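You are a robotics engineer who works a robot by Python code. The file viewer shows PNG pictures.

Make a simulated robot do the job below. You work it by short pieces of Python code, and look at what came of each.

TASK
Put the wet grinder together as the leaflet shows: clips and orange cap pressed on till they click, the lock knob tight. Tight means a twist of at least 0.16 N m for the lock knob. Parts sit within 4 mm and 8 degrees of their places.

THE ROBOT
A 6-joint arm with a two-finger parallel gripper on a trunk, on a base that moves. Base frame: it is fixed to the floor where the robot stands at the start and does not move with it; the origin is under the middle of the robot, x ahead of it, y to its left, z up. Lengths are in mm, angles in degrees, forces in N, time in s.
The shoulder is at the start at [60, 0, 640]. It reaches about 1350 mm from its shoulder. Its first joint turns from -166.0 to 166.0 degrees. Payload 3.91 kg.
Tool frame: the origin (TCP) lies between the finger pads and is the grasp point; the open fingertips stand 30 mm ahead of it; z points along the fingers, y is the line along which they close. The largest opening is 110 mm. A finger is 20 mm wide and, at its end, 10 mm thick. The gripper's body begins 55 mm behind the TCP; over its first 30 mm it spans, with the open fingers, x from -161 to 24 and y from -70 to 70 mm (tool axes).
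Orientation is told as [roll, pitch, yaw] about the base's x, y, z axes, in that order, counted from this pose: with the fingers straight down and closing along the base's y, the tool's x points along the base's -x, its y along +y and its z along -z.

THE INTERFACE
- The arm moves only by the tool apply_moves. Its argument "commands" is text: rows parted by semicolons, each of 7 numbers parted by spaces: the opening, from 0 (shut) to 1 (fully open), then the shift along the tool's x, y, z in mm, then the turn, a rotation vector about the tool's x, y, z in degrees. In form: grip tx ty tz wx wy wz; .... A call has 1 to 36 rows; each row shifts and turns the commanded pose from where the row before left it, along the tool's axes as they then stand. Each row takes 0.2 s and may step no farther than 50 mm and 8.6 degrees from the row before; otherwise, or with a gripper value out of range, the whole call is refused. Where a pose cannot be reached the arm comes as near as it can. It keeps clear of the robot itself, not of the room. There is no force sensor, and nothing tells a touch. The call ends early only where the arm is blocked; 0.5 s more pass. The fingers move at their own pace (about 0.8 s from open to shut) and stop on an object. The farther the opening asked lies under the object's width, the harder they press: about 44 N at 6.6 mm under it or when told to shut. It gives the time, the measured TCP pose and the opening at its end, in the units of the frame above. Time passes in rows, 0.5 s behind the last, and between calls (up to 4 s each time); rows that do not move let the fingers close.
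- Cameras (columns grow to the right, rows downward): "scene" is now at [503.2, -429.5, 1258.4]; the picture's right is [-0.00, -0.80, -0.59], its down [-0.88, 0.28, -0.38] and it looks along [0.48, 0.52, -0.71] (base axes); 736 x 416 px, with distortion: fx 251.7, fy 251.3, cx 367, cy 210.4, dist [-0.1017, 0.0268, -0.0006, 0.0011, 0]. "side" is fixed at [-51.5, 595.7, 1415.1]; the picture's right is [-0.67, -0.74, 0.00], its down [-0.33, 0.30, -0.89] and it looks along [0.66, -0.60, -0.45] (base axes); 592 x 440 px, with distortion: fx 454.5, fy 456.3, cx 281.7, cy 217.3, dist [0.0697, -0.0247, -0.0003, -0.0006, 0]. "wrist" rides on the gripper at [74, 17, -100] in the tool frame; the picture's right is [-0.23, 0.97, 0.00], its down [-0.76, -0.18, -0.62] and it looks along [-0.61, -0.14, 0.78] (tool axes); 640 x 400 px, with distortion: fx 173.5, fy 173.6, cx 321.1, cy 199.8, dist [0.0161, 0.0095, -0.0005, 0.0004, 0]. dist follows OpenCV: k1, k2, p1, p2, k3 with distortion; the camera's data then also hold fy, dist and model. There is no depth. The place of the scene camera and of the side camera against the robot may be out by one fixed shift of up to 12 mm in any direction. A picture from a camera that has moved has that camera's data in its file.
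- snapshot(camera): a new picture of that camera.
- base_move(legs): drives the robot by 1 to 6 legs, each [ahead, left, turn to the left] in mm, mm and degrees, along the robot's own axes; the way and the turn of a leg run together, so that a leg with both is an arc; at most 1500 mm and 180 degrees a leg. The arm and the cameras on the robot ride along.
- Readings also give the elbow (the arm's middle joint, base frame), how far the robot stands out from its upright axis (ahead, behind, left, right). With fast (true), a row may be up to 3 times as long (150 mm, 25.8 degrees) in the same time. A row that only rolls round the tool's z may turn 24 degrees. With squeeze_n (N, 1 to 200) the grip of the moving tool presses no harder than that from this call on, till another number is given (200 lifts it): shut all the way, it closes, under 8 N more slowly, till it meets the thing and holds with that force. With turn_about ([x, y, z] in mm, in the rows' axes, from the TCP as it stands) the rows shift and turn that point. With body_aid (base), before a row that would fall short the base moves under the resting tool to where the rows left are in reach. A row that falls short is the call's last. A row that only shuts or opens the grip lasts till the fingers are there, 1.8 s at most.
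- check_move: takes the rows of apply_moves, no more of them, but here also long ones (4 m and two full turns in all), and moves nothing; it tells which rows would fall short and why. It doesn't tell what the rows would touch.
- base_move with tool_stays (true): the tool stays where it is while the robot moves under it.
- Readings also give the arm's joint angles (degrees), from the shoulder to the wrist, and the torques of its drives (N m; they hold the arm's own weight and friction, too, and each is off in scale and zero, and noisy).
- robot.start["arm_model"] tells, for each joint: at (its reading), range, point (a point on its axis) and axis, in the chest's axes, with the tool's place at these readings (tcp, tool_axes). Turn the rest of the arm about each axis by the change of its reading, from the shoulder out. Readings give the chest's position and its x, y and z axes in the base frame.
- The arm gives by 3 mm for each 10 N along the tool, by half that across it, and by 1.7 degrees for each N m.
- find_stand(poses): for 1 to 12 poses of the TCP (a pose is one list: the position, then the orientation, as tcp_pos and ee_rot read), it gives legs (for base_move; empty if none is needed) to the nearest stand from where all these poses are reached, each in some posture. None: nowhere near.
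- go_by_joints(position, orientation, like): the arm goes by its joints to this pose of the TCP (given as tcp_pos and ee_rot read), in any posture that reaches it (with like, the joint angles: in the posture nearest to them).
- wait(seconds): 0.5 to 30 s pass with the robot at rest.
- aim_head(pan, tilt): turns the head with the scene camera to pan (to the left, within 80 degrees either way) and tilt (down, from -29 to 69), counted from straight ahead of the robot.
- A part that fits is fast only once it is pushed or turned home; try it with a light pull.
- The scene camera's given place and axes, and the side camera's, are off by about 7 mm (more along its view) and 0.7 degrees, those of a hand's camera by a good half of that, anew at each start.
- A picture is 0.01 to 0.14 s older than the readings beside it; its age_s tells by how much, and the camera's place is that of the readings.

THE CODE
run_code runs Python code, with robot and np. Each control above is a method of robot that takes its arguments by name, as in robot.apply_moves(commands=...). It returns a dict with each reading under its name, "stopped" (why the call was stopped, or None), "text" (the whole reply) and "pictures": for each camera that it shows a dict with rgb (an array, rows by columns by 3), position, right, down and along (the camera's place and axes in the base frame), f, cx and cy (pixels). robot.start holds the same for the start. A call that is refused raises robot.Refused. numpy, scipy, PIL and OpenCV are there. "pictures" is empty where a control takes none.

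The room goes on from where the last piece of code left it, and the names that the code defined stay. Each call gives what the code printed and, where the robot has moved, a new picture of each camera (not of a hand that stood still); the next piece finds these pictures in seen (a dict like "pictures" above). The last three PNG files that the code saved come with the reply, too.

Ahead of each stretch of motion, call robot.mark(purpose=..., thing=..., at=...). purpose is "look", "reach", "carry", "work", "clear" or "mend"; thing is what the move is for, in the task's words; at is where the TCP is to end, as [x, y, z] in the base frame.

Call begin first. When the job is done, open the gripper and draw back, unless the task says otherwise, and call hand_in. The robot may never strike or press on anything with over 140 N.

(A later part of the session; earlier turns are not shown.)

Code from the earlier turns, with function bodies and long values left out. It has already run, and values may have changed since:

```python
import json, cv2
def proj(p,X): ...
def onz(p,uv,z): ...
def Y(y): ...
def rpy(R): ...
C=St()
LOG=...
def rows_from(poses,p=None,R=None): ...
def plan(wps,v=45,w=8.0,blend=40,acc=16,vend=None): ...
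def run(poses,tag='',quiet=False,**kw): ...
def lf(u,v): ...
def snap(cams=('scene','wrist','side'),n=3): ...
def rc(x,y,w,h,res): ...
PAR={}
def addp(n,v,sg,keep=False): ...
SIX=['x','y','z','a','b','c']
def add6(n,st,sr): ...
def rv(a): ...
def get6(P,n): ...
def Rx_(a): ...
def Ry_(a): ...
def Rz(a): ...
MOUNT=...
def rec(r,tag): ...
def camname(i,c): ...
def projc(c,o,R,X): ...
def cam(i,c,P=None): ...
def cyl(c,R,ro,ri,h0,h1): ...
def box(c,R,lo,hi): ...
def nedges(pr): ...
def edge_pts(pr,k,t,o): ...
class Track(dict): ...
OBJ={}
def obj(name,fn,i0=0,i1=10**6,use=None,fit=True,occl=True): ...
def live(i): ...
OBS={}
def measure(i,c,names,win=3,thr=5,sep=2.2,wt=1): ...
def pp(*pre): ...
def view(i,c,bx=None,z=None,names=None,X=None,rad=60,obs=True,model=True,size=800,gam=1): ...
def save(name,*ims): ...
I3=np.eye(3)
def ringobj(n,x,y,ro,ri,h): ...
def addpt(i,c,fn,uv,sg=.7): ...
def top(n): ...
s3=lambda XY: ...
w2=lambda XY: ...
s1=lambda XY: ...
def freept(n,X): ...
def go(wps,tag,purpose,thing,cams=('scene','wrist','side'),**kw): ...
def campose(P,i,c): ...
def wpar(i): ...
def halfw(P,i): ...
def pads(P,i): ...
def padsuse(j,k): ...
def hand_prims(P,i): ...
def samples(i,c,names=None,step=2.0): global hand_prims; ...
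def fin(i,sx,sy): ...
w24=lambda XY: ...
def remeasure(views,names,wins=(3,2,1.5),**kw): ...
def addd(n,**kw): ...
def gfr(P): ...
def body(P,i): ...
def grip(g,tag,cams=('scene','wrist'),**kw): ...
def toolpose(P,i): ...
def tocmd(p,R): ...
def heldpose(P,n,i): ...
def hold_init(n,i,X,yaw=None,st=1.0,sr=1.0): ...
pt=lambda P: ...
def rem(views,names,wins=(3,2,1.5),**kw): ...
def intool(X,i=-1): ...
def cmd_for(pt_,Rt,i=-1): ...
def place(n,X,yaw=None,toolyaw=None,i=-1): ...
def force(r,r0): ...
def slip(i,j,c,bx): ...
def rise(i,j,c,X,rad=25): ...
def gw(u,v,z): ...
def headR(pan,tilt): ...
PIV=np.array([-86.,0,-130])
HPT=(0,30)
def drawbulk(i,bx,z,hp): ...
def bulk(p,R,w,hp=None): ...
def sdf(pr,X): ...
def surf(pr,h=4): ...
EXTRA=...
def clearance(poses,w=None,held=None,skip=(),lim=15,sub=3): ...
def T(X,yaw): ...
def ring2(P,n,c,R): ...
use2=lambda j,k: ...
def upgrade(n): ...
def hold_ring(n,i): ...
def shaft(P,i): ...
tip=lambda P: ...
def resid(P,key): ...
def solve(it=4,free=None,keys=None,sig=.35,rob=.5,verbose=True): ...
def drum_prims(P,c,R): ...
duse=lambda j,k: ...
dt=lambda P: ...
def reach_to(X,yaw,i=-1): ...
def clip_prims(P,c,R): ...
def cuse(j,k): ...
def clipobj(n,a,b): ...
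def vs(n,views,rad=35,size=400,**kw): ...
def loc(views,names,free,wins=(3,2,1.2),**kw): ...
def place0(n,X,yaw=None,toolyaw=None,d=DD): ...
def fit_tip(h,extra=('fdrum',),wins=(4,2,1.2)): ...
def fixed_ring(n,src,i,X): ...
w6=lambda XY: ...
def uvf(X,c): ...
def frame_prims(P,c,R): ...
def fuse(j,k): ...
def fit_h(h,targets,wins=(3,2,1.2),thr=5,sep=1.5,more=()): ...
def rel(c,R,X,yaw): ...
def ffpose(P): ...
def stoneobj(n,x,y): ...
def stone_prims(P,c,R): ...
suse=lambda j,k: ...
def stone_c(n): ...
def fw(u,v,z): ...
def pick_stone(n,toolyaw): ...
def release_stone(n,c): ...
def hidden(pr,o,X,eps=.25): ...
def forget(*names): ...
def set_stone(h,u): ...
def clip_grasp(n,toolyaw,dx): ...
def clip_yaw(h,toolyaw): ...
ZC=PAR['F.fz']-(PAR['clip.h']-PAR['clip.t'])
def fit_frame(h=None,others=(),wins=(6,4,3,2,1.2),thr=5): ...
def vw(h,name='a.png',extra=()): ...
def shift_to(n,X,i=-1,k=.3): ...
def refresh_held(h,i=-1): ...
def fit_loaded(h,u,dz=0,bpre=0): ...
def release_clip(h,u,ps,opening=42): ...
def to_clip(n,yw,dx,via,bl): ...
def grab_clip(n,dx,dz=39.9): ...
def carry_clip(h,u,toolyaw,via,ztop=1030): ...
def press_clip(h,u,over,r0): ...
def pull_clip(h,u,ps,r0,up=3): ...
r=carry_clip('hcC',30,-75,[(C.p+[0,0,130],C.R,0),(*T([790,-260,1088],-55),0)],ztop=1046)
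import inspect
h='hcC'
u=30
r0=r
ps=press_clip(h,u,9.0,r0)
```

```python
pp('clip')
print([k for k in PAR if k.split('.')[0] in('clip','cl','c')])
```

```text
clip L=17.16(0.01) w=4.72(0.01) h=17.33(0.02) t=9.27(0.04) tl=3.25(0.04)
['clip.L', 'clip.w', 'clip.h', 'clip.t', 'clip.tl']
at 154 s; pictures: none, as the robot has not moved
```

```python
for i,L in enumerate(LOG):
    print(i,L.get('tag'),L['p'].round(0),rpy(L['R']).round(0),list(L.get('pics',{}).keys()) if 'pics' in L else [k for k in L.keys()] if i==0 else '')
```

```text
0 start [ 342. -478. 1197.] [0. 0. 0.] ['scene', 'wrist', 'side']
1 base [ 480. -550. 1196.] [0. 0. 0.] ['scene', 'wrist', 'side']
2 leaflet [685. -25. 975.] [-15. -17. -12.] ['scene', 'wrist', 'side']
3 head [685. -25. 975.] [-15. -17. -12.] ['scene', 'wrist', 'side']
4 over cap [ 696. -358.  925.] [  0.   0. -75.] ['scene', 'wrist', 'side']
5 at cap [ 697. -357.  846.] [  0.   0. -75.] []
6 cap gripped [ 697. -357.  846.] [  0.   0. -75.] ['scene', 'wrist']
7 cap over pin [ 907. -474. 1068.] [  0.   0. -75.] ['scene', 'wrist', 'side']
8 cap on pin [ 905. -474. 1010.] [  0.  -0. -75.] ['scene', 'wrist', 'side']
9 cap pressed [ 905. -474.  996.] [  0.  -0. -75.] ['scene', 'wrist', 'side']
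10 cap pull [ 905. -474. 1008.] [  0.  -0. -75.] ['scene', 'wrist', 'side']
11 cap released [ 905. -474. 1006.] [  0.  -0. -75.] []
12 at ring [ 690. -284.  843.] [   0.    0. -125.] []
13 ring gripped [ 690. -284.  843.] [   0.    0. -125.] ['scene', 'wrist']
14 ring over shaft [ 864. -321. 1091.] [   0.    0. -125.] ['scene', 'wrist', 'side']
15 ring at tip [ 864. -321. 1045.] [   0.    0. -125.] ['scene', 'wrist', 'side']
16 ring down [ 863. -321.  980.] [   0.    0. -125.] ['scene', 'wrist', 'side']
17 ring released [ 863. -321.  980.] [   0.    0. -125.] ['scene', 'wrist', 'side']
18 over drum [683. 324. 927.] [  0.  -0. -75.] ['scene', 'wrist', 'side']
19 at drum [683. 324. 879.] [  0.  -0. -75.] []
20 drum gripped [683. 324. 879.] [  0.  -0. -75.] ['scene', 'wrist']
21 drum over shaft [ 862. -322. 1115.] [  0.  -0. -75.] ['scene', 'wrist', 'side']
22 drum on flat [ 862. -320. 1042.] [  0.  -0. -75.] ['scene', 'wrist', 'side']
23 drum down [ 863. -321.  976.] [  0.  -0. -75.] ['scene', 'wrist', 'side']
24 drum released [ 863. -321.  976.] [  0.  -0. -75.] ['scene', 'wrist', 'side']
25 at red [ 633. -121.  842.] [  0.  -0. -75.] ['scene', 'wrist']
26 red gripped [ 633. -121.  842.] [  0.  -0. -75.] ['scene', 'wrist']
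27 red at tip [ 863. -322. 1045.] [  0.  -0. -75.] ['scene', 'wrist', 'side']
28 red down [ 863. -322.  983.] [  0.  -0. -75.] ['scene', 'wrist', 'side']
29 red released [ 863. -322.  984.] [  0.  -0. -75.] ['scene', 'wrist', 'side']
30 over frame [782. 138. 935.] [  0.  -0. -75.] ['scene', 'wrist', 'side']
31 at frame [783. 137. 879.] [  0.  -0. -75.] []
32 frame gripped [783. 137. 879.] [  0.  -0. -75.] ['scene', 'wrist']
33 frame over shaft [ 863. -322. 1077.] [  0.  -0. -75.] ['scene', 'wrist', 'side']
34 frame on flat [ 862. -322. 1043.] [  0.  -0. -75.] ['scene', 'wrist', 'side']
35 frame down [ 863. -322. 1002.] [  0.  -0. -75.] ['scene', 'wrist', 'side']
36 frame released [ 863. -322. 1003.] [  0.  -0. -75.] ['scene', 'wrist', 'side']
37 over stone1 [534. 241. 924.] [  0.  -0. -73.] ['scene', 'wrist', 'side']
38 at s1 [533. 240. 863.] [  0.  -0. -75.] []
39 s1 gripped [533. 240. 863.] [  0.  -0. -75.] ['scene', 'wrist']
40 stone1 over forks [ 878. -378. 1015.] [  0.  -0. -75.] ['scene', 'wrist', 'side']
41 stone down [ 878. -378.  974.] [  0.  -0. -75.] ['scene', 'wrist', 'side']
42 s1 released [ 878. -378.  975.] [  0.  -0. -75.] ['scene', 'wrist', 'side']
43 over stone2 [504. 347. 923.] [ -0.   0. 105.] ['scene', 'wrist', 'side']
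44 at s2 [503. 346. 863.] [ -0.   0. 105.] []
45 s2 gripped [503. 346. 863.] [ -0.   0. 105.] ['scene', 'wrist']
46 stone2 over forks [ 846. -267. 1015.] [ -0.   0. 107.] ['scene', 'wrist', 'side']
47 stone down [ 847. -266.  975.] [ -0.   0. 107.] ['scene', 'wrist', 'side']
48 s2 released [ 847. -266.  974.] [ -0.   0. 107.] ['scene', 'wrist', 'side']
49 at cD [652. 147. 850.] [ -0.   0. 105.] ['scene', 'wrist']
50 cD gripped [652. 147. 851.] [ -0.   0. 105.] ['scene', 'wrist']
51 clip over fork [ 854. -290. 1018.] [ -0.  -0. 107.] ['scene', 'wrist', 'side']
52 clip on fork [ 854. -289. 1007.] [ -0.  -0. 107.] ['scene', 'wrist', 'side']
53 clip pressed [ 854. -290.  995.] [ -0.  -0. 107.] ['scene', 'wrist', 'side']
54 clip pull [ 854. -290. 1007.] [ -0.  -0. 107.] ['scene', 'wrist', 'side']
55 clip released [ 854. -290. 1004.] [ -0.  -0. 107.] ['scene', 'wrist', 'side']
56 at cB [ 650. -161.  850.] [ -0.   0. 105.] ['scene', 'wrist']
57 cB gripped [ 650. -161.  852.] [ -0.   0. 105.] ['scene', 'wrist']
58 clip over fork [ 840. -243. 1018.] [ -0.  -1. 107.] ['scene', 'wrist', 'side']
59 clip on fork [ 840. -243. 1007.] [ -0.  -1. 107.] ['scene', 'wrist', 'side']
60 clip pressed [ 840. -242.  995.] [ -0.  -1. 107.] ['scene', 'wrist', 'side']
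61 clip pull [ 840. -242. 1008.] [ -0.  -1. 107.] ['scene', 'wrist', 'side']
62 clip released [ 840. -242. 1006.] [ -0.  -1. 107.] ['scene', 'wrist', 'side']
63 at cC [665. -63. 850.] [-0. -0. 29.] ['scene', 'wrist']
64 cC gripped [665. -63. 850.] [-0. -0. 29.] ['scene', 'wrist']
65 clip over fork [ 873. -352. 1019.] [ -0.  -3. -73.] ['scene', 'wrist', 'side']
66 clip on fork [ 872. -351. 1008.] [ -0.  -3. -73.] ['scene', 'wrist', 'side']
67 clip pressed [ 872. -351.  996.] [ -0.  -3. -73.] ['scene', 'wrist', 'side']
68 clip pull [ 872. -351. 1008.] [ -0.  -3. -73.] ['scene', 'wrist', 'side']
69 clip released [ 872. -351. 1005.] [ -0.  -3. -73.] ['scene', 'wrist', 'side']
at 154 s; pictures: none, as the robot has not moved
```

```python
def boxedges(pr):
    _,c,R,(lo,hi)=pr; E=[]
    for a in range(3):
        b,d=[k for k in range(3) if k!=a]
        for s in(0,1):
            for t in(0,1):
                p=np.zeros(3);q=np.zeros(3); p[a]=lo[a];q[a]=hi[a]; p[b]=q[b]=(lo,hi)[s][b]; p[d]=q[d]=(lo,hi)[t][d]; E.append((c+R@p,c+R@q))
    return E
def vb(i,rad=130,size=700,ov=True):
    p,R=toolpose(PAR,i); q=cam(i,'side'); X=p+R@np.array([0,0,-80.]); u=proj(q,X)[0]; rp=rad*q['f']/((X-q['position'])@q['along'])
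    bx=(int(u[0]-rp),int(u[1]-rp),int(u[0]+rp),int(u[1]+rp)); z=size/(bx[2]-bx[0]); o=view(i,'side',bx,z=z,model=False,gam=.65)
    if ov:
        for k,L in bulk(p,R,30).items():
            if k in('wcam',):
                for pr in L:
                    for a,b in boxedges(pr):
                        U=(proj(q,[a,b])-bx[:2]+.5)*z-.5; cv2.line(o,tuple(int(x) for x in U[0]),tuple(int(x) for x in U[1]),(255,255,0),1,cv2.LINE_AA)
    return o
save('a.png',vb(43),vb(43,ov=False)); save('b.png',vb(37),vb(37,ov=False)); save('c.png',vb(2),vb(2,ov=False))
```

```text
at 154 s; pictures: a.png, b.png, c.png
```

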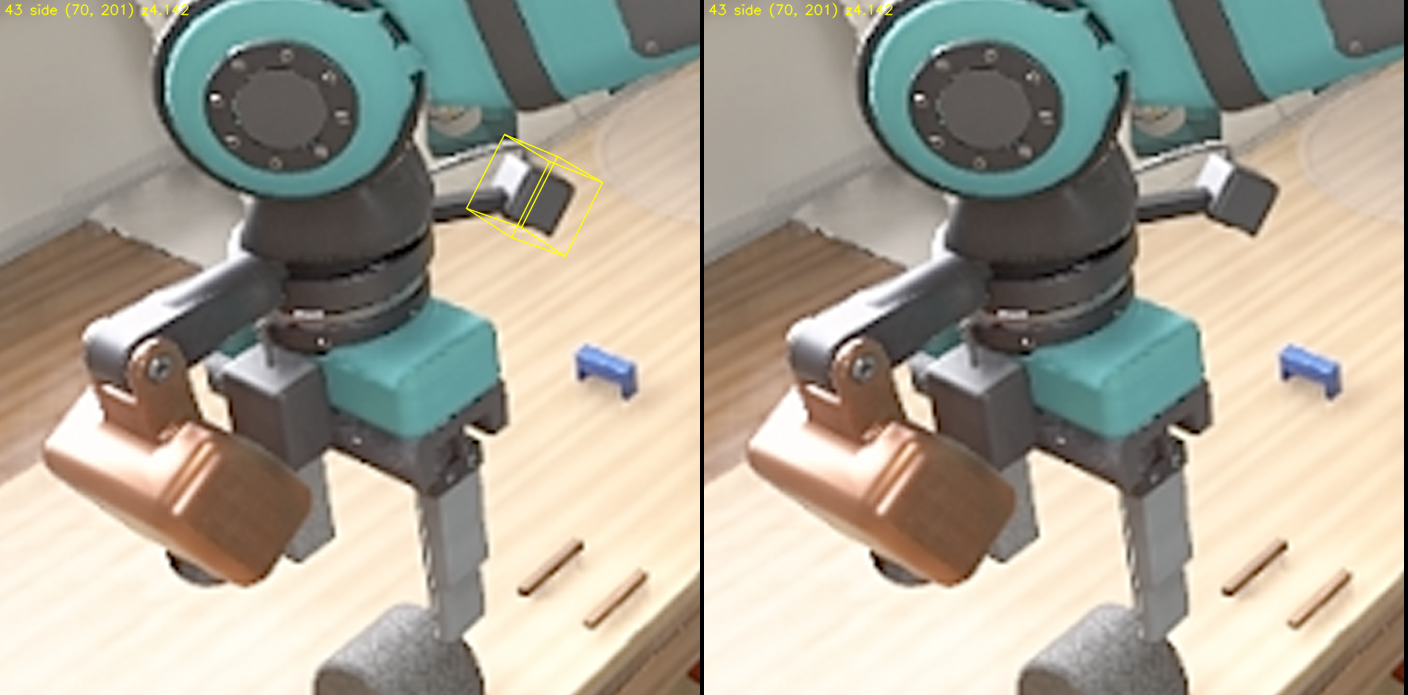

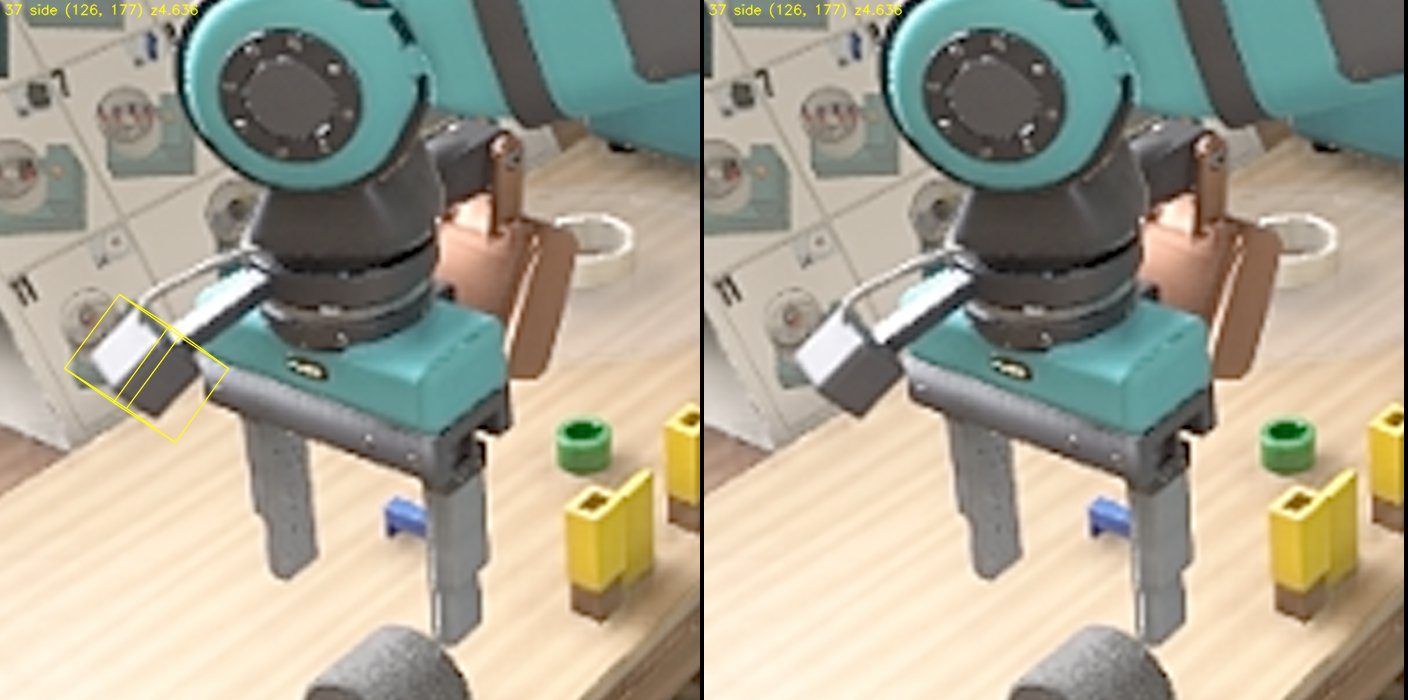

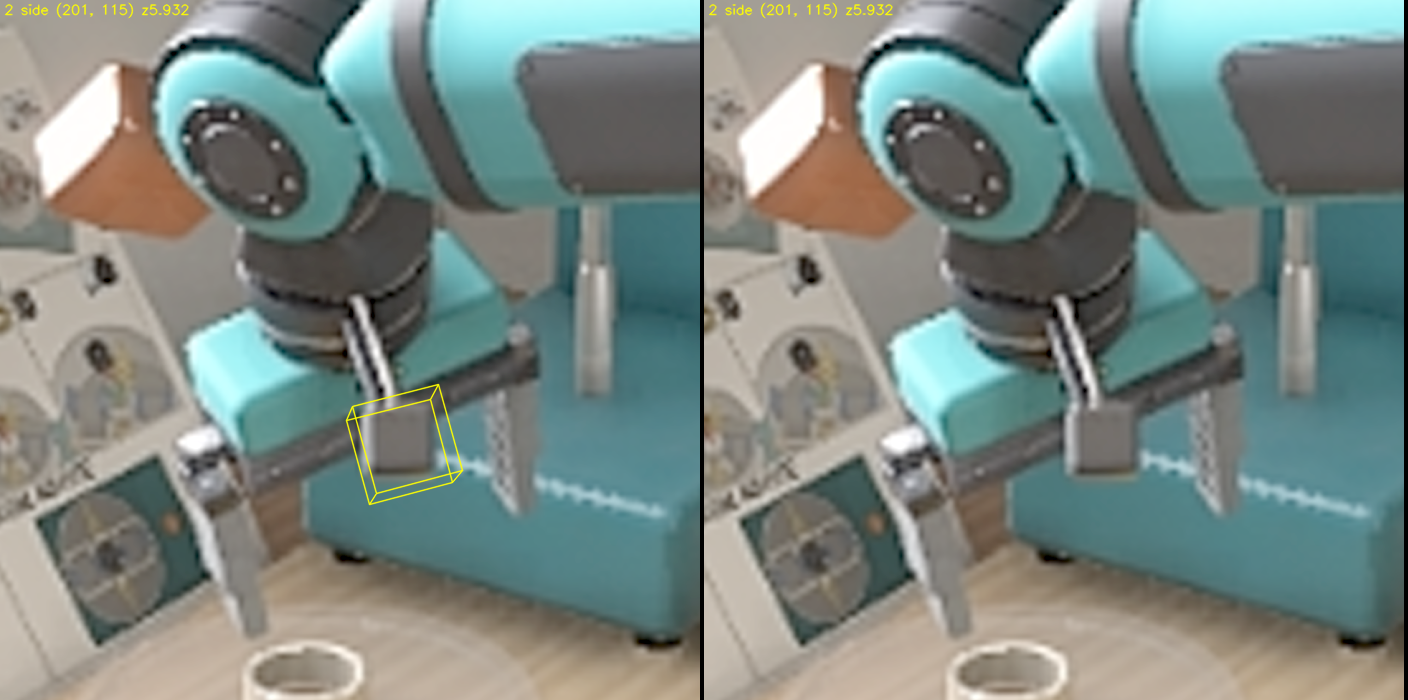

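```python
i=len(LOG)-1
print([ (p[0],np.round(p[3],1)) for p in OBJ['fdrum']['fn'](PAR,i)]); print(OBJ['fdrum']['fn'](PAR,i)[0][1])
print([(p[0],p[1].round(1),np.round(p[3],1)) for p in OBJ['fs1']['fn'](PAR,i)])
dr=OBJ['fdrum']['fn'](PAR,i); c0=dr[0][1]
def clipgrasp2(n,yw,th,dx,dz):
    # top of the clip (its centre line) sits at tool x=dx, z=dz
    Rt=Y(yw)@rv([0,th,0]); top=np.array([PAR[n+'.x'],PAR[n+'.y'],PAR['board.z']+PAR['clip.h']])
    return top-Rt@np.array([dx,0,dz]),Rt
def mind(pose,w,obs):
    out={}
    for k,L in bulk(pose[0],pose[1],w).items():
        X=np.vstack([surf(x,1.5 if k=='finger' else 3) for x in L])
        for n,prs in obs.items():
            d=min(sdf(pr,X).min() for pr in prs)
            if d<15: out[k+'-'+n]=round(float(d),1)
    return out
solid=[cyl([c0[0],c0[1],0],I3,106.8,0,903,997.5)]
yw=PAR['cA.yaw']-90
for dyw in(0,-3):
 for th in(6,8,10,12,14):
  for dx in(-3,-5):
    p,Rt=clipgrasp2('cA',yw+dyw,th,dx,23)
    a=mind((p,Rt),46,{'drum':solid,'body':OBJ['body']['fn'](PAR,i),'board':OBJ['board']['fn'](PAR,i)})
    R2=Y(PAR['ffr.yaw']-1)@rv([0,th,0]); top=fw(86,0,ZC+.6+PAR['clip.h']); 
    p2=top-R2@np.array([dx,0,23]); ob={n:OBJ[n]['fn'](PAR,i) for n in live(i) if n not in('pads','cA')}
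    b=mind((p2+[.3,-1,-2.7],R2),33.5,{'drum':dr}); c=mind((p2,R2),40,ob)
    print(dyw,th,dx,'lean',(-Rt[:,2]).round(2),a,'| pressed',b,'| open',c)
```

```text
[('cyl', array([106.8, 102.8,  93.2,  95.2])), ('cyl', array([17. , 10.2, 18.1, 49.4])), ('cyl', array([102.8,  10.2,   0. ,  18.1])), ('cyl', array([104.4, 102.8,   0. ,  93.2]))]
[ 863.31 -322.04  902.3 ]
[('cyl', array([ 879.9, -375.8,  949.5]), array([ 28.9,   0. , -19. ,  19. ])), ('cyl', array([ 879.9, -375.8,  949.5]), array([ 4. ,  0. , 20.7, 32. ])), ('cyl', array([ 879.9, -375.8,  949.5]), array([  4. ,   0. , -32. , -20.7])), ('cyl', array([ 879.9, -375.8,  949.5]), array([ 26.8,   0. , -21. ,  21. ]))]
Traceback (most recent call last):
  File "code83", line 23, in <module>
    a=mind((p,Rt),46,{'drum':solid,'body':OBJ['body']['fn'](PAR,i),'board':OBJ['board']['fn'](PAR,i)})
                                                                           ~~~^^^^^^^^^
KeyError: 'board'
at 154 s; pictures: none, as the robot has not moved
```

```python
print(live(i),list(EXTRA))
solid=[cyl([c0[0],c0[1],0],I3,104.6,0,903,997.5),cyl([c0[0],c0[1],0],I3,106.8,0,995,997.5)]
for dyw in(0,-3):
 for th in(6,8,10,12):
  for dx in(-3,-5):
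    p,Rt=clipgrasp2('cA',yw+dyw,th,dx,23)
    a=mind((p,Rt),46,{'drum':solid,'body':OBJ['body']['fn'](PAR,i),'board':EXTRA['board']})
    R2=Y(PAR['ffr.yaw']-1)@rv([0,th,0]); top=fw(86,0,ZC+.6+PAR['clip.h']); 
    p2=top-R2@np.array([dx,0,23]); ob={n:OBJ[n]['fn'](PAR,i) for n in live(i) if n not in('pads','cA')}
    b=mind((p2+[.3,-1,-2.7],R2),33.5,{'drum':dr}); c=mind((p2,R2),40,ob)
    print(dyw,th,dx,'lean',(-Rt[:,2]).round(2),a,'| pressed',b,'| open',c)
```

```text
['gold', 'knob', 'green', 'lidr', 'pads', 'body', 'shaft', 'fcap', 'fring', 'fdrum', 'cA', 'fred', 'ffr', 'fs1', 'fs2', 'fcD', 'fcB', 'fcC'] ['board', 'wall', 'leaflet', 'scrapers']
0 6 -3 lean [-0.1  -0.03  0.99] {'finger-board': 9.4, 'wcam-drum': -13.8} | pressed {'finger-drum': 0.3} | open {'finger-fdrum': 0.3, 'finger-ffr': 7.5, 'finger-fs1': 3.6}
0 6 -5 lean [-0.1  -0.03  0.99] {'finger-board': 9.6, 'wcam-drum': -15.5} | pressed {'finger-drum': 2.1} | open {'finger-fdrum': 2.1, 'finger-ffr': 7.5, 'finger-fs1': 3.6}
0 8 -3 lean [-0.13 -0.04  0.99] {'finger-board': 9.2, 'wcam-drum': -9.5} | pressed {'finger-drum': -0.2} | open {'finger-fdrum': -0.2, 'finger-ffr': 7.5, 'finger-fs1': 3.9}
0 8 -5 lean [-0.13 -0.04  0.99] {'finger-board': 9.5, 'wcam-drum': -11.2} | pressed {'finger-drum': 1.4} | open {'finger-fdrum': 1.6, 'finger-ffr': 7.5, 'finger-fs1': 3.8}
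0 10 -3 lean [-0.17 -0.05  0.98] {'finger-board': 9.0, 'wcam-drum': -5.0} | pressed {'finger-drum': -0.5} | open {'finger-fdrum': -0.6, 'finger-ffr': 7.4, 'finger-fs1': 4.1}
0 10 -5 lean [-0.17 -0.05  0.98] {'finger-board': 9.3, 'wcam-drum': -6.7} | pressed {'finger-drum': 0.8} | open {'finger-fdrum': 1.1, 'finger-ffr': 7.5, 'finger-fs1': 4.1}
0 12 -3 lean [-0.2  -0.06  0.98] {'finger-board': 8.8, 'wcam-drum': -0.3} | pressed {'finger-drum': -0.8} | open {'finger-fdrum': -1.0, 'finger-ffr': 7.4, 'finger-fs1': 4.3}
0 12 -5 lean [-0.2  -0.06  0.98] {'finger-board': 9.2, 'wcam-drum': -2.0} | pressed {'finger-drum': 0.2} | open {'finger-fdrum': 0.6, 'finger-ffr': 7.4, 'finger-fs1': 4.4}
-3 6 -3 lean [-0.1  -0.02  0.99] {'finger-board': 9.4, 'wcam-drum': -10.4} | pressed {'finger-drum': 0.3} | open {'finger-fdrum': 0.3, 'finger-ffr': 7.5, 'finger-fs1': 3.6}
-3 6 -5 lean [-0.1  -0.02  0.99] {'finger-board': 9.6, 'wcam-drum': -11.9} | pressed {'finger-drum': 2.1} | open {'finger-fdrum': 2.1, 'finger-ffr': 7.5, 'finger-fs1': 3.6}
-3 8 -3 lean [-0.14 -0.03  0.99] {'finger-board': 9.2, 'wcam-drum': -6.4} | pressed {'finger-drum': -0.2} | open {'finger-fdrum': -0.2, 'finger-ffr': 7.5, 'finger-fs1': 3.9}
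-3 8 -5 lean [-0.14 -0.03  0.99] {'finger-board': 9.5, 'wcam-drum': -7.9} | pressed {'finger-drum': 1.4} | open {'finger-fdrum': 1.6, 'finger-ffr': 7.5, 'finger-fs1': 3.8}
-3 10 -3 lean [-0.17 -0.04  0.98] {'finger-board': 9.0, 'wcam-drum': -2.2} | pressed {'finger-drum': -0.5} | open {'finger-fdrum': -0.6, 'finger-ffr': 7.4, 'finger-fs1': 4.1}
-3 10 -5 lean [-0.17 -0.04  0.98] {'finger-board': 9.3, 'wcam-drum': -3.7} | pressed {'finger-drum': 0.8} | open {'finger-fdrum': 1.1, 'finger-ffr': 7.5, 'finger-fs1': 4.1}
-3 12 -3 lean [-0.2  -0.04  0.98] {'finger-board': 8.8, 'wcam-drum': 2.3} | pressed {'finger-drum': -0.8} | open {'finger-fdrum': -1.0, 'finger-ffr': 7.4, 'finger-fs1': 4.3}
-3 12 -5 lean [-0.2  -0.04  0.98] {'finger-board': 9.2, 'wcam-drum': 0.7} | pressed {'finger-drum': 0.2} | open {'finger-fdrum': 0.6, 'finger-ffr': 7.4, 'finger-fs1': 4.4}
at 154 s; pictures: none, as the robot has not moved
```

```python
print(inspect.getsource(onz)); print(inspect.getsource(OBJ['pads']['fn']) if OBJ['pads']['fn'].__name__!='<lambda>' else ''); pp('pad','pads')
i=66; q=cam(i,'scene'); p,R=toolpose(PAR,i)
im=view(i,'scene',(0,200,736,416),z=2,model=False,gam=.6)
def line(im,q,A,B,bx,z,col=(255,255,0)):
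    U=(proj(q,np.linspace(A,B,12))-bx[:2]+.5)*z-.5
    cv2.polylines(im,[np.round(U*4).astype(np.int32)],False,col,1,cv2.LINE_AA,2)
w=LOG[i]['w']/2 if 'w' in LOG[i] else 16.75
for s in(-1,1):
    for zz in(30,20,10,0,-10): line(im,q,p+R@[-10,s*w,zz],p+R@[-10,s*(w+16),zz],(0,200),2)
    for yy in(0,10,16): line(im,q,p+R@[-10,s*(w+yy),30],p+R@[-10,s*(w+yy),-10],(0,200),2)
save('a.png',im)
q=cam(i,'wrist'); bx=(230,130,430,260); im=view(i,'wrist',bx,z=7,model=False,gam=.6)
for s in(-1,1):
    for zz in(30,20,10,0,-10): line(im,q,p+R@[10,s*w,zz],p+R@[10,s*(w+16),zz],bx,7)
    for yy in(0,10,16): line(im,q,p+R@[10,s*(w+yy),30],p+R@[10,s*(w+yy),-10],bx,7)
save('b.png',im)
```

```text
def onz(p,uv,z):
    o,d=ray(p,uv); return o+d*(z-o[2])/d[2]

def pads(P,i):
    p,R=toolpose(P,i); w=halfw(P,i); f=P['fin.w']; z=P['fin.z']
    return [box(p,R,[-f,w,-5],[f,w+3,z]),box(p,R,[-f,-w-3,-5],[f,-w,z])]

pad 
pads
at 154 s; pictures: a.png, b.png
```

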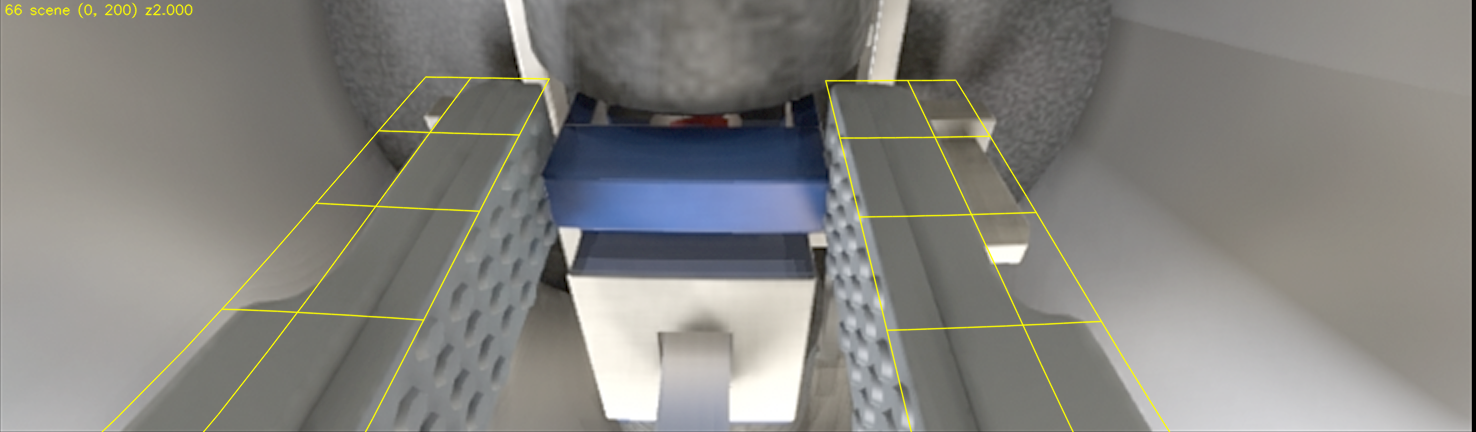

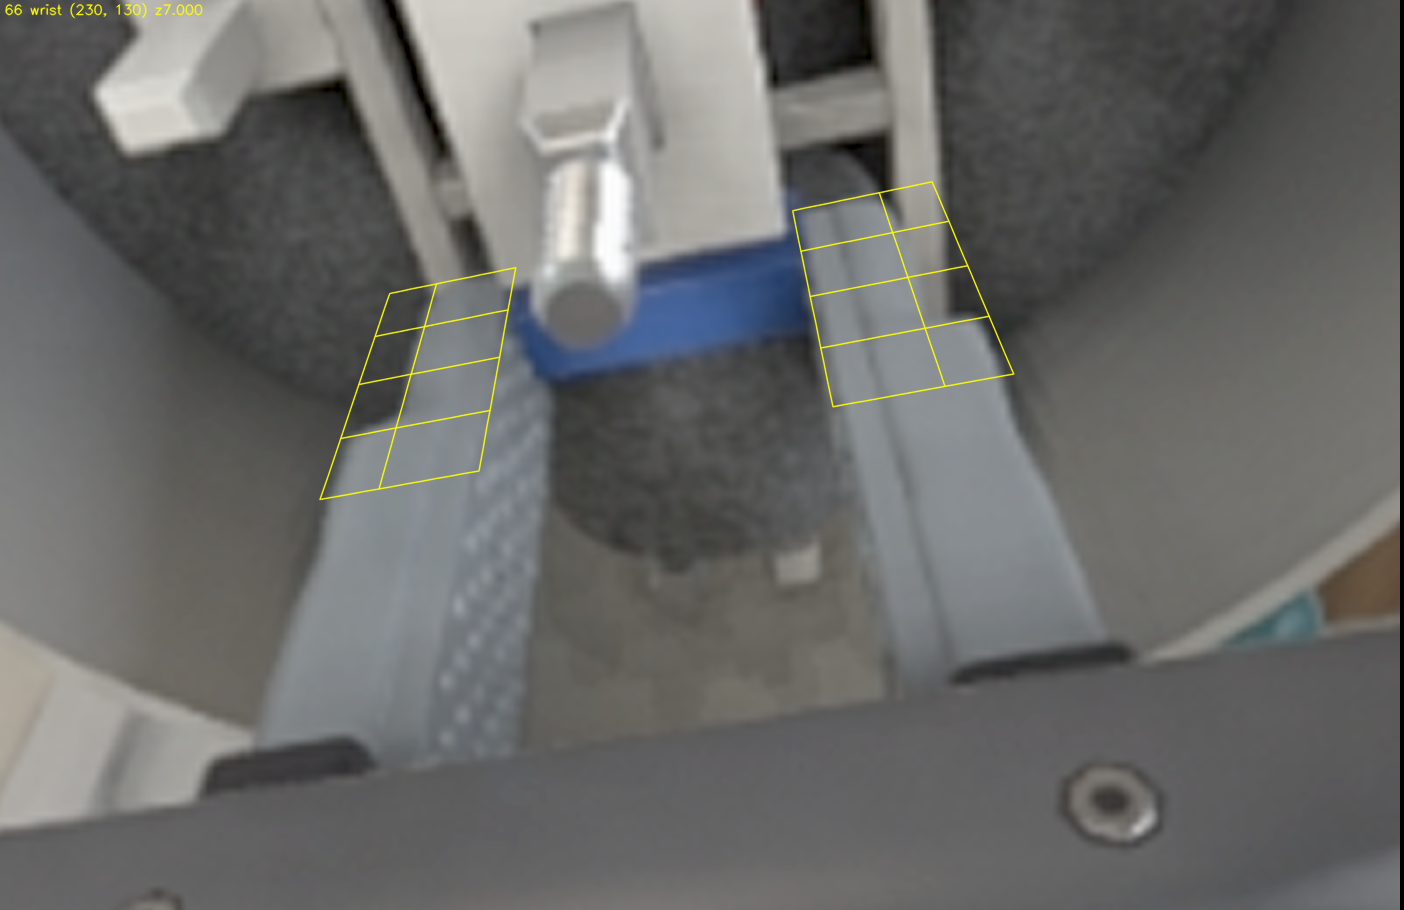

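```python
def vb2(i,a=12,z0=-24,z1=-1,roll=0,rad=45,size=380):
    p,R=toolpose(PAR,i); wt,wR=MOUNT['wrist']; q=cam(i,'side'); X=p+R@(wt+wR@[0,0,-12]); u=proj(q,X)[0]; rp=rad*q['f']/((X-q['position'])@q['along'])
    bx=(int(u[0]-rp),int(u[1]-rp),int(u[0]+rp),int(u[1]+rp)); z=size/(bx[2]-bx[0]); o=view(i,'side',bx,z=z,model=False,gam=.65)
    for A,B in boxedges(box(p+R@wt,R@wR@Rz(roll),[-a,-a,z0],[a,a,z1])):
        U=(proj(q,[A,B])-bx[:2]+.5)*z-.5; cv2.line(o,tuple(int(x) for x in U[0]),tuple(int(x) for x in U[1]),(255,255,0),1,cv2.LINE_AA)
    return o
print(MOUNT['wrist'])
for nm,ro in(('a.png',0),('b.png',-13),('c.png',13)):
    save(nm,*[vb2(k,roll=ro) for k in(2,18,37,43)])
```

```text
(array([  73.,   17., -101.]), array([[-0.23, -0.76, -0.61],
       [ 0.97, -0.18, -0.14],
       [-0.  , -0.62,  0.78]]))
at 154 s; pictures: a.png, b.png, c.png
```

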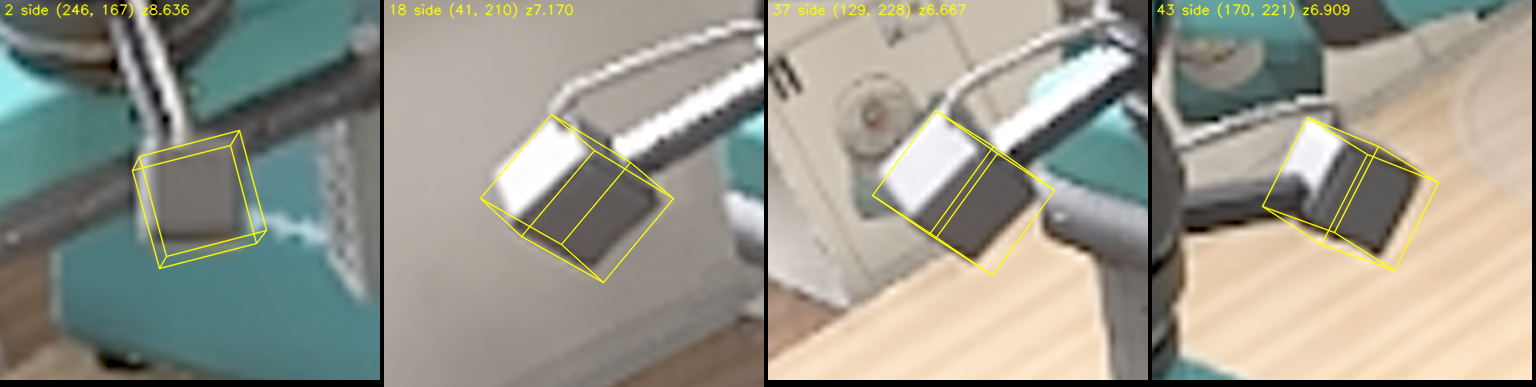

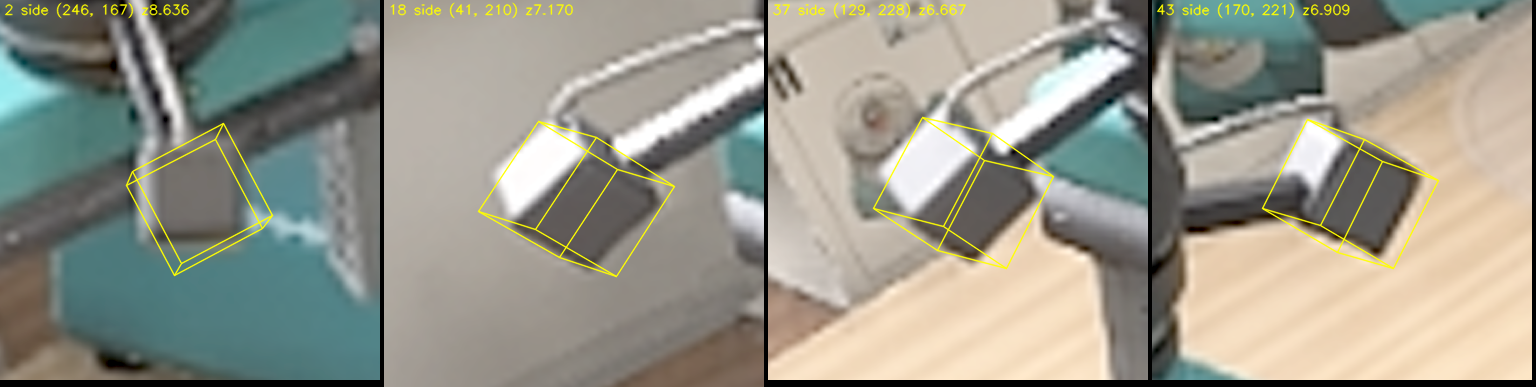

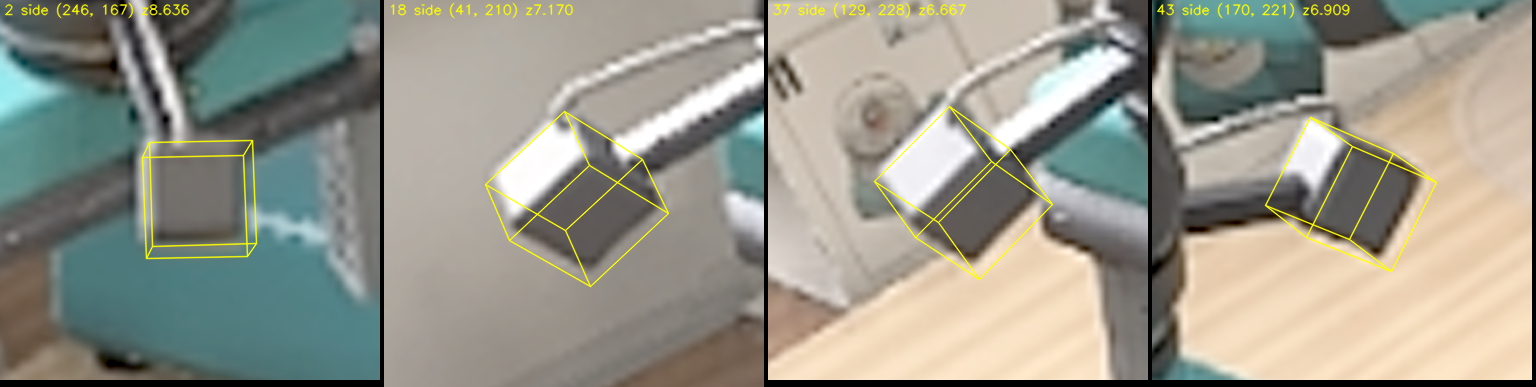

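```python
def bulk(p,R,w,hp=None):
    hp=hp or HPT; w=w/2; wt,wR=MOUNT['wrist']
    return {'finger':[box(p,R,[-10,w,0],[10,w+10.2,30]),box(p,R,[-10,-w-10.2,0],[10,-w,30]),box(p,R,[-10.2,w,-55],[10.2,w+15.5,2]),box(p,R,[-10.2,-w-15.5,-55],[10.2,-w,2])],
     'palm':[box(p,R,[-24,-70,-100],[24,70,-55])],
     'wcam':[box(p+R@wt,R@wR@Rz(13),[-11,-11,-25],[11,11,0])],
     'head':[box(p+R@PIV,R@headR(*hp),[-50,-26,30],[2,26,92])]}
i=len(LOG)-1
for dyw in(0,-2):
 for th in(8,10,12,13,14):
  for dx in(-3,-4.5,-6):
    p,Rt=clipgrasp2('cA',yw+dyw,th,dx,23)
    a=mind((p,Rt),46,{'drum':solid,'body':OBJ['body']['fn'](PAR,i),'board':EXTRA['board']})
    R2=Y(PAR['ffr.yaw']-1)@rv([0,th,0]); top=fw(86,0,ZC+.6+PAR['clip.h']); 
    p2=top-R2@np.array([dx,0,23]); ob={n:OBJ[n]['fn'](PAR,i) for n in live(i) if n not in('pads','cA')}
    R3=Y(PAR['ffr.yaw']-1)@rv([0,th+1.8,0]); p3=top+[.3,-1,-2.7]-R3@np.array([dx,0,23])
    b=mind((p2+[.3,-1,-2.7],R2),33.5,{'drum':dr,'s':ob['fs1'],'cap':ob['fcap']}); c=mind((p2,R2),40,ob)
    print(dyw,th,dx,a,'| pressed',b,'| open',c)
```

```text
0 8 -3 {'finger-board': 9.2, 'wcam-drum': -1.9} | pressed {'finger-drum': 1.6, 'finger-s': -0.0} | open {'finger-fdrum': 2.2, 'finger-ffr': 7.5, 'finger-fs1': 3.9}
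0 8 -4.5 {'finger-board': 9.4, 'wcam-drum': -3.1} | pressed {'finger-drum': 2.1, 'finger-s': 0.0} | open {'finger-fdrum': 3.6, 'finger-ffr': 7.5, 'finger-fs1': 3.9}
0 8 -6 {'finger-board': 9.6, 'wcam-drum': -4.3} | pressed {'finger-drum': 3.3, 'finger-s': 0.0} | open {'finger-fdrum': 5.0, 'finger-ffr': 7.5, 'finger-fs1': 3.9}
0 10 -3 {'finger-board': 9.0, 'wcam-drum': 2.5} | pressed {'finger-drum': 1.2, 'finger-s': 0.4} | open {'finger-fdrum': 1.6, 'finger-ffr': 7.4, 'finger-fs1': 4.1}
0 10 -4.5 {'finger-board': 9.2, 'wcam-drum': 1.3} | pressed {'finger-drum': 1.6, 'finger-s': 0.4} | open {'finger-fdrum': 3.0, 'finger-ffr': 7.4, 'finger-fs1': 4.1}
0 10 -6 {'finger-board': 9.5, 'wcam-drum': 0.0} | pressed {'finger-drum': 2.6, 'finger-s': 0.4} | open {'finger-fdrum': 4.5, 'finger-ffr': 7.4, 'finger-fs1': 4.1}
0 12 -3 {'finger-board': 8.8, 'wcam-drum': 7.0} | pressed {'finger-drum': 0.5, 'finger-s': 0.7} | open {'finger-fdrum': 1.1, 'finger-ffr': 7.4, 'finger-fs1': 4.3}
0 12 -4.5 {'finger-board': 9.1, 'wcam-drum': 5.8} | pressed {'finger-drum': 1.1, 'finger-s': 0.6} | open {'finger-fdrum': 2.5, 'finger-ffr': 7.4, 'finger-fs1': 4.3}
0 12 -6 {'finger-board': 9.4, 'wcam-drum': 4.5} | pressed {'finger-drum': 1.9, 'finger-s': 0.6} | open {'finger-fdrum': 3.9, 'finger-ffr': 7.4, 'finger-fs1': 4.3}
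0 13 -3 {'finger-board': 8.7, 'wcam-drum': 9.3} | pressed {'finger-drum': 0.2, 'finger-s': 0.8} | open {'finger-fdrum': 0.8, 'finger-ffr': 7.4, 'finger-fs1': 4.5}
0 13 -4.5 {'finger-board': 9.0, 'wcam-drum': 8.1} | pressed {'finger-drum': 0.9, 'finger-s': 0.7} | open {'finger-fdrum': 2.2, 'finger-ffr': 7.4, 'finger-fs1': 4.5}
0 13 -6 {'finger-board': 9.4, 'wcam-drum': 6.8} | pressed {'finger-drum': 1.6, 'finger-s': 0.7} | open {'finger-fdrum': 3.6, 'finger-ffr': 7.4, 'finger-fs1': 4.5}
0 14 -3 {'finger-board': 8.6, 'wcam-drum': 11.7} | pressed {'finger-drum': -0.1, 'finger-s': 0.9} | open {'finger-fdrum': 0.6, 'finger-ffr': 7.4, 'finger-fs1': 4.6}
0 14 -4.5 {'finger-board': 9.0, 'wcam-drum': 10.4} | pressed {'finger-drum': 0.8, 'finger-s': 0.9} | open {'finger-fdrum': 2.0, 'finger-ffr': 7.4, 'finger-fs1': 4.6}
0 14 -6 {'finger-board': 9.3, 'wcam-drum': 9.1} | pressed {'finger-drum': 1.3, 'finger-s': 0.9} | open {'finger-fdrum': 3.3, 'finger-ffr': 7.4, 'finger-fs1': 4.6}
-2 8 -3 {'finger-board': 9.2, 'wcam-drum': 0.3} | pressed {'finger-drum': 1.6, 'finger-s': -0.0} | open {'finger-fdrum': 2.2, 'finger-ffr': 7.5, 'finger-fs1': 3.9}
-2 8 -4.5 {'finger-board': 9.4, 'wcam-drum': -0.9} | pressed {'finger-drum': 2.1, 'finger-s': 0.0} | open {'finger-fdrum': 3.6, 'finger-ffr': 7.5, 'finger-fs1': 3.9}
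-2 8 -6 {'finger-board': 9.6, 'wcam-drum': -2.1} | pressed {'finger-drum': 3.3, 'finger-s': 0.0} | open {'finger-fdrum': 5.0, 'finger-ffr': 7.5, 'finger-fs1': 3.9}
-2 10 -3 {'finger-board': 9.0, 'wcam-drum': 4.5} | pressed {'finger-drum': 1.2, 'finger-s': 0.4} | open {'finger-fdrum': 1.6, 'finger-ffr': 7.4, 'finger-fs1': 4.1}
-2 10 -4.5 {'finger-board': 9.2, 'wcam-drum': 3.3} | pressed {'finger-drum': 1.6, 'finger-s': 0.4} | open {'finger-fdrum': 3.0, 'finger-ffr': 7.4, 'finger-fs1': 4.1}
-2 10 -6 {'finger-board': 9.5, 'wcam-drum': 2.1} | pressed {'finger-drum': 2.6, 'finger-s': 0.4} | open {'finger-fdrum': 4.5, 'finger-ffr': 7.4, 'finger-fs1': 4.1}
-2 12 -3 {'finger-board': 8.8, 'wcam-drum': 8.8} | pressed {'finger-drum': 0.5, 'finger-s': 0.7} | open {'finger-fdrum': 1.1, 'finger-ffr': 7.4, 'finger-fs1': 4.3}
-2 12 -4.5 {'finger-board': 9.1, 'wcam-drum': 7.6} | pressed {'finger-drum': 1.1, 'finger-s': 0.6} | open {'finger-fdrum': 2.5, 'finger-ffr': 7.4, 'finger-fs1': 4.3}
-2 12 -6 {'finger-board': 9.4, 'wcam-drum': 6.4} | pressed {'finger-drum': 1.9, 'finger-s': 0.6} | open {'finger-fdrum': 3.9, 'finger-ffr': 7.4, 'finger-fs1': 4.3}
-2 13 -3 {'finger-board': 8.7, 'wcam-drum': 11.0} | pressed {'finger-drum': 0.2, 'finger-s': 0.8} | open {'finger-fdrum': 0.8, 'finger-ffr': 7.4, 'finger-fs1': 4.5}
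-2 13 -4.5 {'finger-board': 9.0, 'wcam-drum': 9.8} | pressed {'finger-drum': 0.9, 'finger-s': 0.7} | open {'finger-fdrum': 2.2, 'finger-ffr': 7.4, 'finger-fs1': 4.5}
-2 13 -6 {'finger-board': 9.4, 'wcam-drum': 8.6} | pressed {'finger-drum': 1.6, 'finger-s': 0.7} | open {'finger-fdrum': 3.6, 'finger-ffr': 7.4, 'finger-fs1': 4.5}
-2 14 -3 {'finger-board': 8.6, 'wcam-drum': 13.3} | pressed {'finger-drum': -0.1, 'finger-s': 0.9} | open {'finger-fdrum': 0.6, 'finger-ffr': 7.4, 'finger-fs1': 4.6}
-2 14 -4.5 {'finger-board': 9.0, 'wcam-drum': 12.1} | pressed {'finger-drum': 0.8, 'finger-s': 0.9} | open {'finger-fdrum': 2.0, 'finger-ffr': 7.4, 'finger-fs1': 4.6}
-2 14 -6 {'finger-board': 9.3, 'wcam-drum': 10.9} | pressed {'finger-drum': 1.3, 'finger-s': 0.9} | open {'finger-fdrum': 3.3, 'finger-ffr': 7.4, 'finger-fs1': 4.6}
at 154 s; pictures: none, as the robot has not moved
```

```python
g=46/110; gp,Rt=clipgrasp2('cA',yw,12,-4.2,24.3)
ax=-Rt[:,2]
wps=[(C.p+[0,0,70],C.R,42/110),(*tocmd(gp+ax*185,Rt),g),(*tocmd(gp+ax*70,Rt),g),(*tocmd(gp-[.5,0,0],Rt),g,18)]
bl=[30,70,35]; P=plan(wps,blend=bl,w=8.4); res=clearance(P)
assert all(v[0]>2 for k,v in res.items())
r=go(wps,'at cA','reach','blue clip',blend=bl,w=8.4); i=len(LOG)-1; n='cA'
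V=[(i,'scene'),(i,'wrist')]
for win in(8,5,3,2,1.2):
    for a,c in V: measure(a,c,[n,'pads'],win,sep=1.5)
    solve(3,free=lambda x:x.split('.')[0] in ['e%d'%i],keys=[k for k in OBS if k[0]==i],rob=max(.5,win/3),verbose=win<1.5)
pp('e%d'%i); print(intool([PAR[n+'.x'],PAR[n+'.y'],PAR['board.z']+PAR['clip.h']]))
save('a.png',view(i,'scene',(240,160,480,380),z=3.2,names=[n,'pads']),view(i,'wrist',(280,130,370,215),z=8,names=[n,'pads']))
```

```text
clearance (21 rows): finger-fcC 2.8@0; finger-ffr 4.8@0; finger-cA 5.7@20; finger-fs1 6.0@0; wcam-fdrum 6.6@19; finger-board 10.3@20
[70] at cA rows 21 t 158.8 cmd [ 711.66 -408.69  852.92] [   0.09   12.17 -164.59] | err [-0.76  0.29  2.28] [0.07 0.1  0.11] w 45.6 stop None
   q [36.3, 1.8, 0.0, 111.4, 11.0, 59.5, 123.3] tau [1.48, -25.95, 0.44, -24.63, 0.72, 0.23, -0.01]
n 425 median |r| 0.21 step 0.00
e70 x=0.92(0.07) y=0.18(0.05) z=0.91(0.04) a=0.00(0.08) b=-0.17(0.09) c=0.08(0.09) w=0.05(0.02)
[-4.9   0.05 25.08]
at 159 s; pictures: scene, wrist, side, a.png
```

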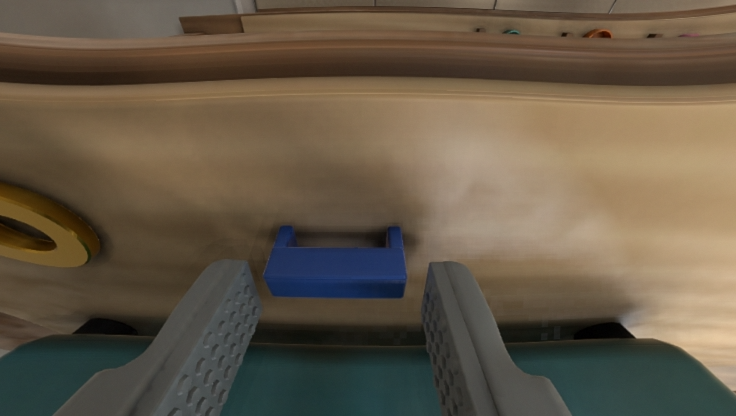

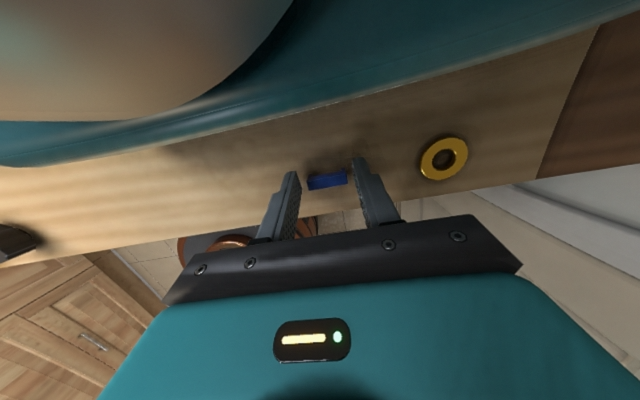

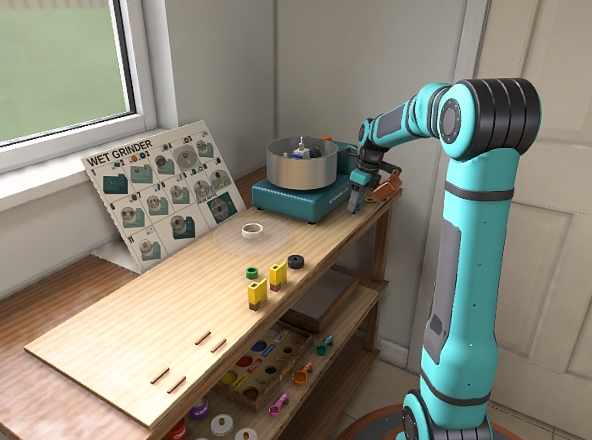

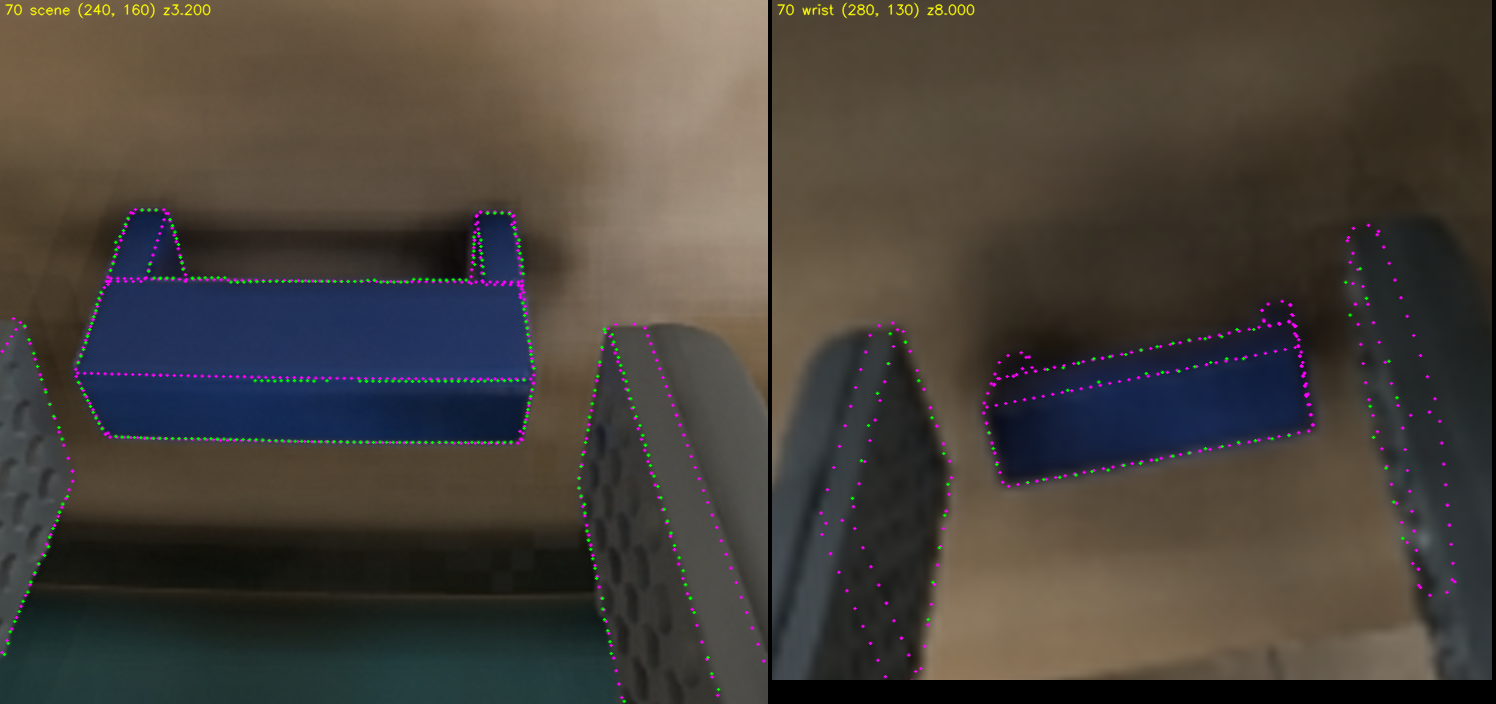

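```python
pn=C.p+[0,0,-1.1]
r=run([(pn,C.R,42.5/110),(pn,C.R,39/110),(pn,C.R,0)],'cA gripped'); snap(('scene','wrist')); i=len(LOG)-1; assert 30<r['gripper_width']<36
for k in SIX: PAR['e%d.%s'%(i,k)]=PAR['e%d.%s'%(i-1,k)]
h='hcA'; OBJ[n]['i1']=i-1; hold_init(h,i,[PAR[n+'.x'],PAR[n+'.y'],PAR['board.z']],yaw=PAR[n+'.yaw'],sr=2); obj(h,lambda P,k:clip_prims(P,*heldpose(P,'hcA',k)),i0=i,use=cuse)
loc([(i,'scene'),(i,'wrist')],[h,'pads'],[h,'e%d'%i],wins=(6,4,2,1.2),sep=1.5); pp(h)
c,R=heldpose(PAR,h,i); print('top in tool',intool(c+R@[0,0,PAR['clip.h']]))
save('b.png',view(i,'scene',(240,160,480,380),z=3,names=[h,'pads'],gam=.7),view(i,'wrist',(280,130,370,215),z=7.5,names=[h,'pads'],gam=.7))
```

```text
[71] cA gripped rows 3 t 159.5 cmd [ 711.66 -408.69  851.82] [   0.09   12.17 -164.59] | err [0.44 2.19 1.68] [0.14 0.22 0.13] w 33.7 stop None
   q [36.3, 1.9, 0.0, 111.4, 11.0, 59.5, 123.4] tau [0.61, -25.49, -0.43, -24.82, 0.4, 0.18, 0.22]
n 380 median |r| 0.21 step 0.07
hcA x=-8.01(0.09) y=0.00(0.04) z=40.45(0.06) a=-0.15(0.24) b=-12.95(0.36) c=89.92(0.32)
top in tool [-4.13 -0.04 23.56]
at 159 s; pictures: scene, wrist, side, b.png
```

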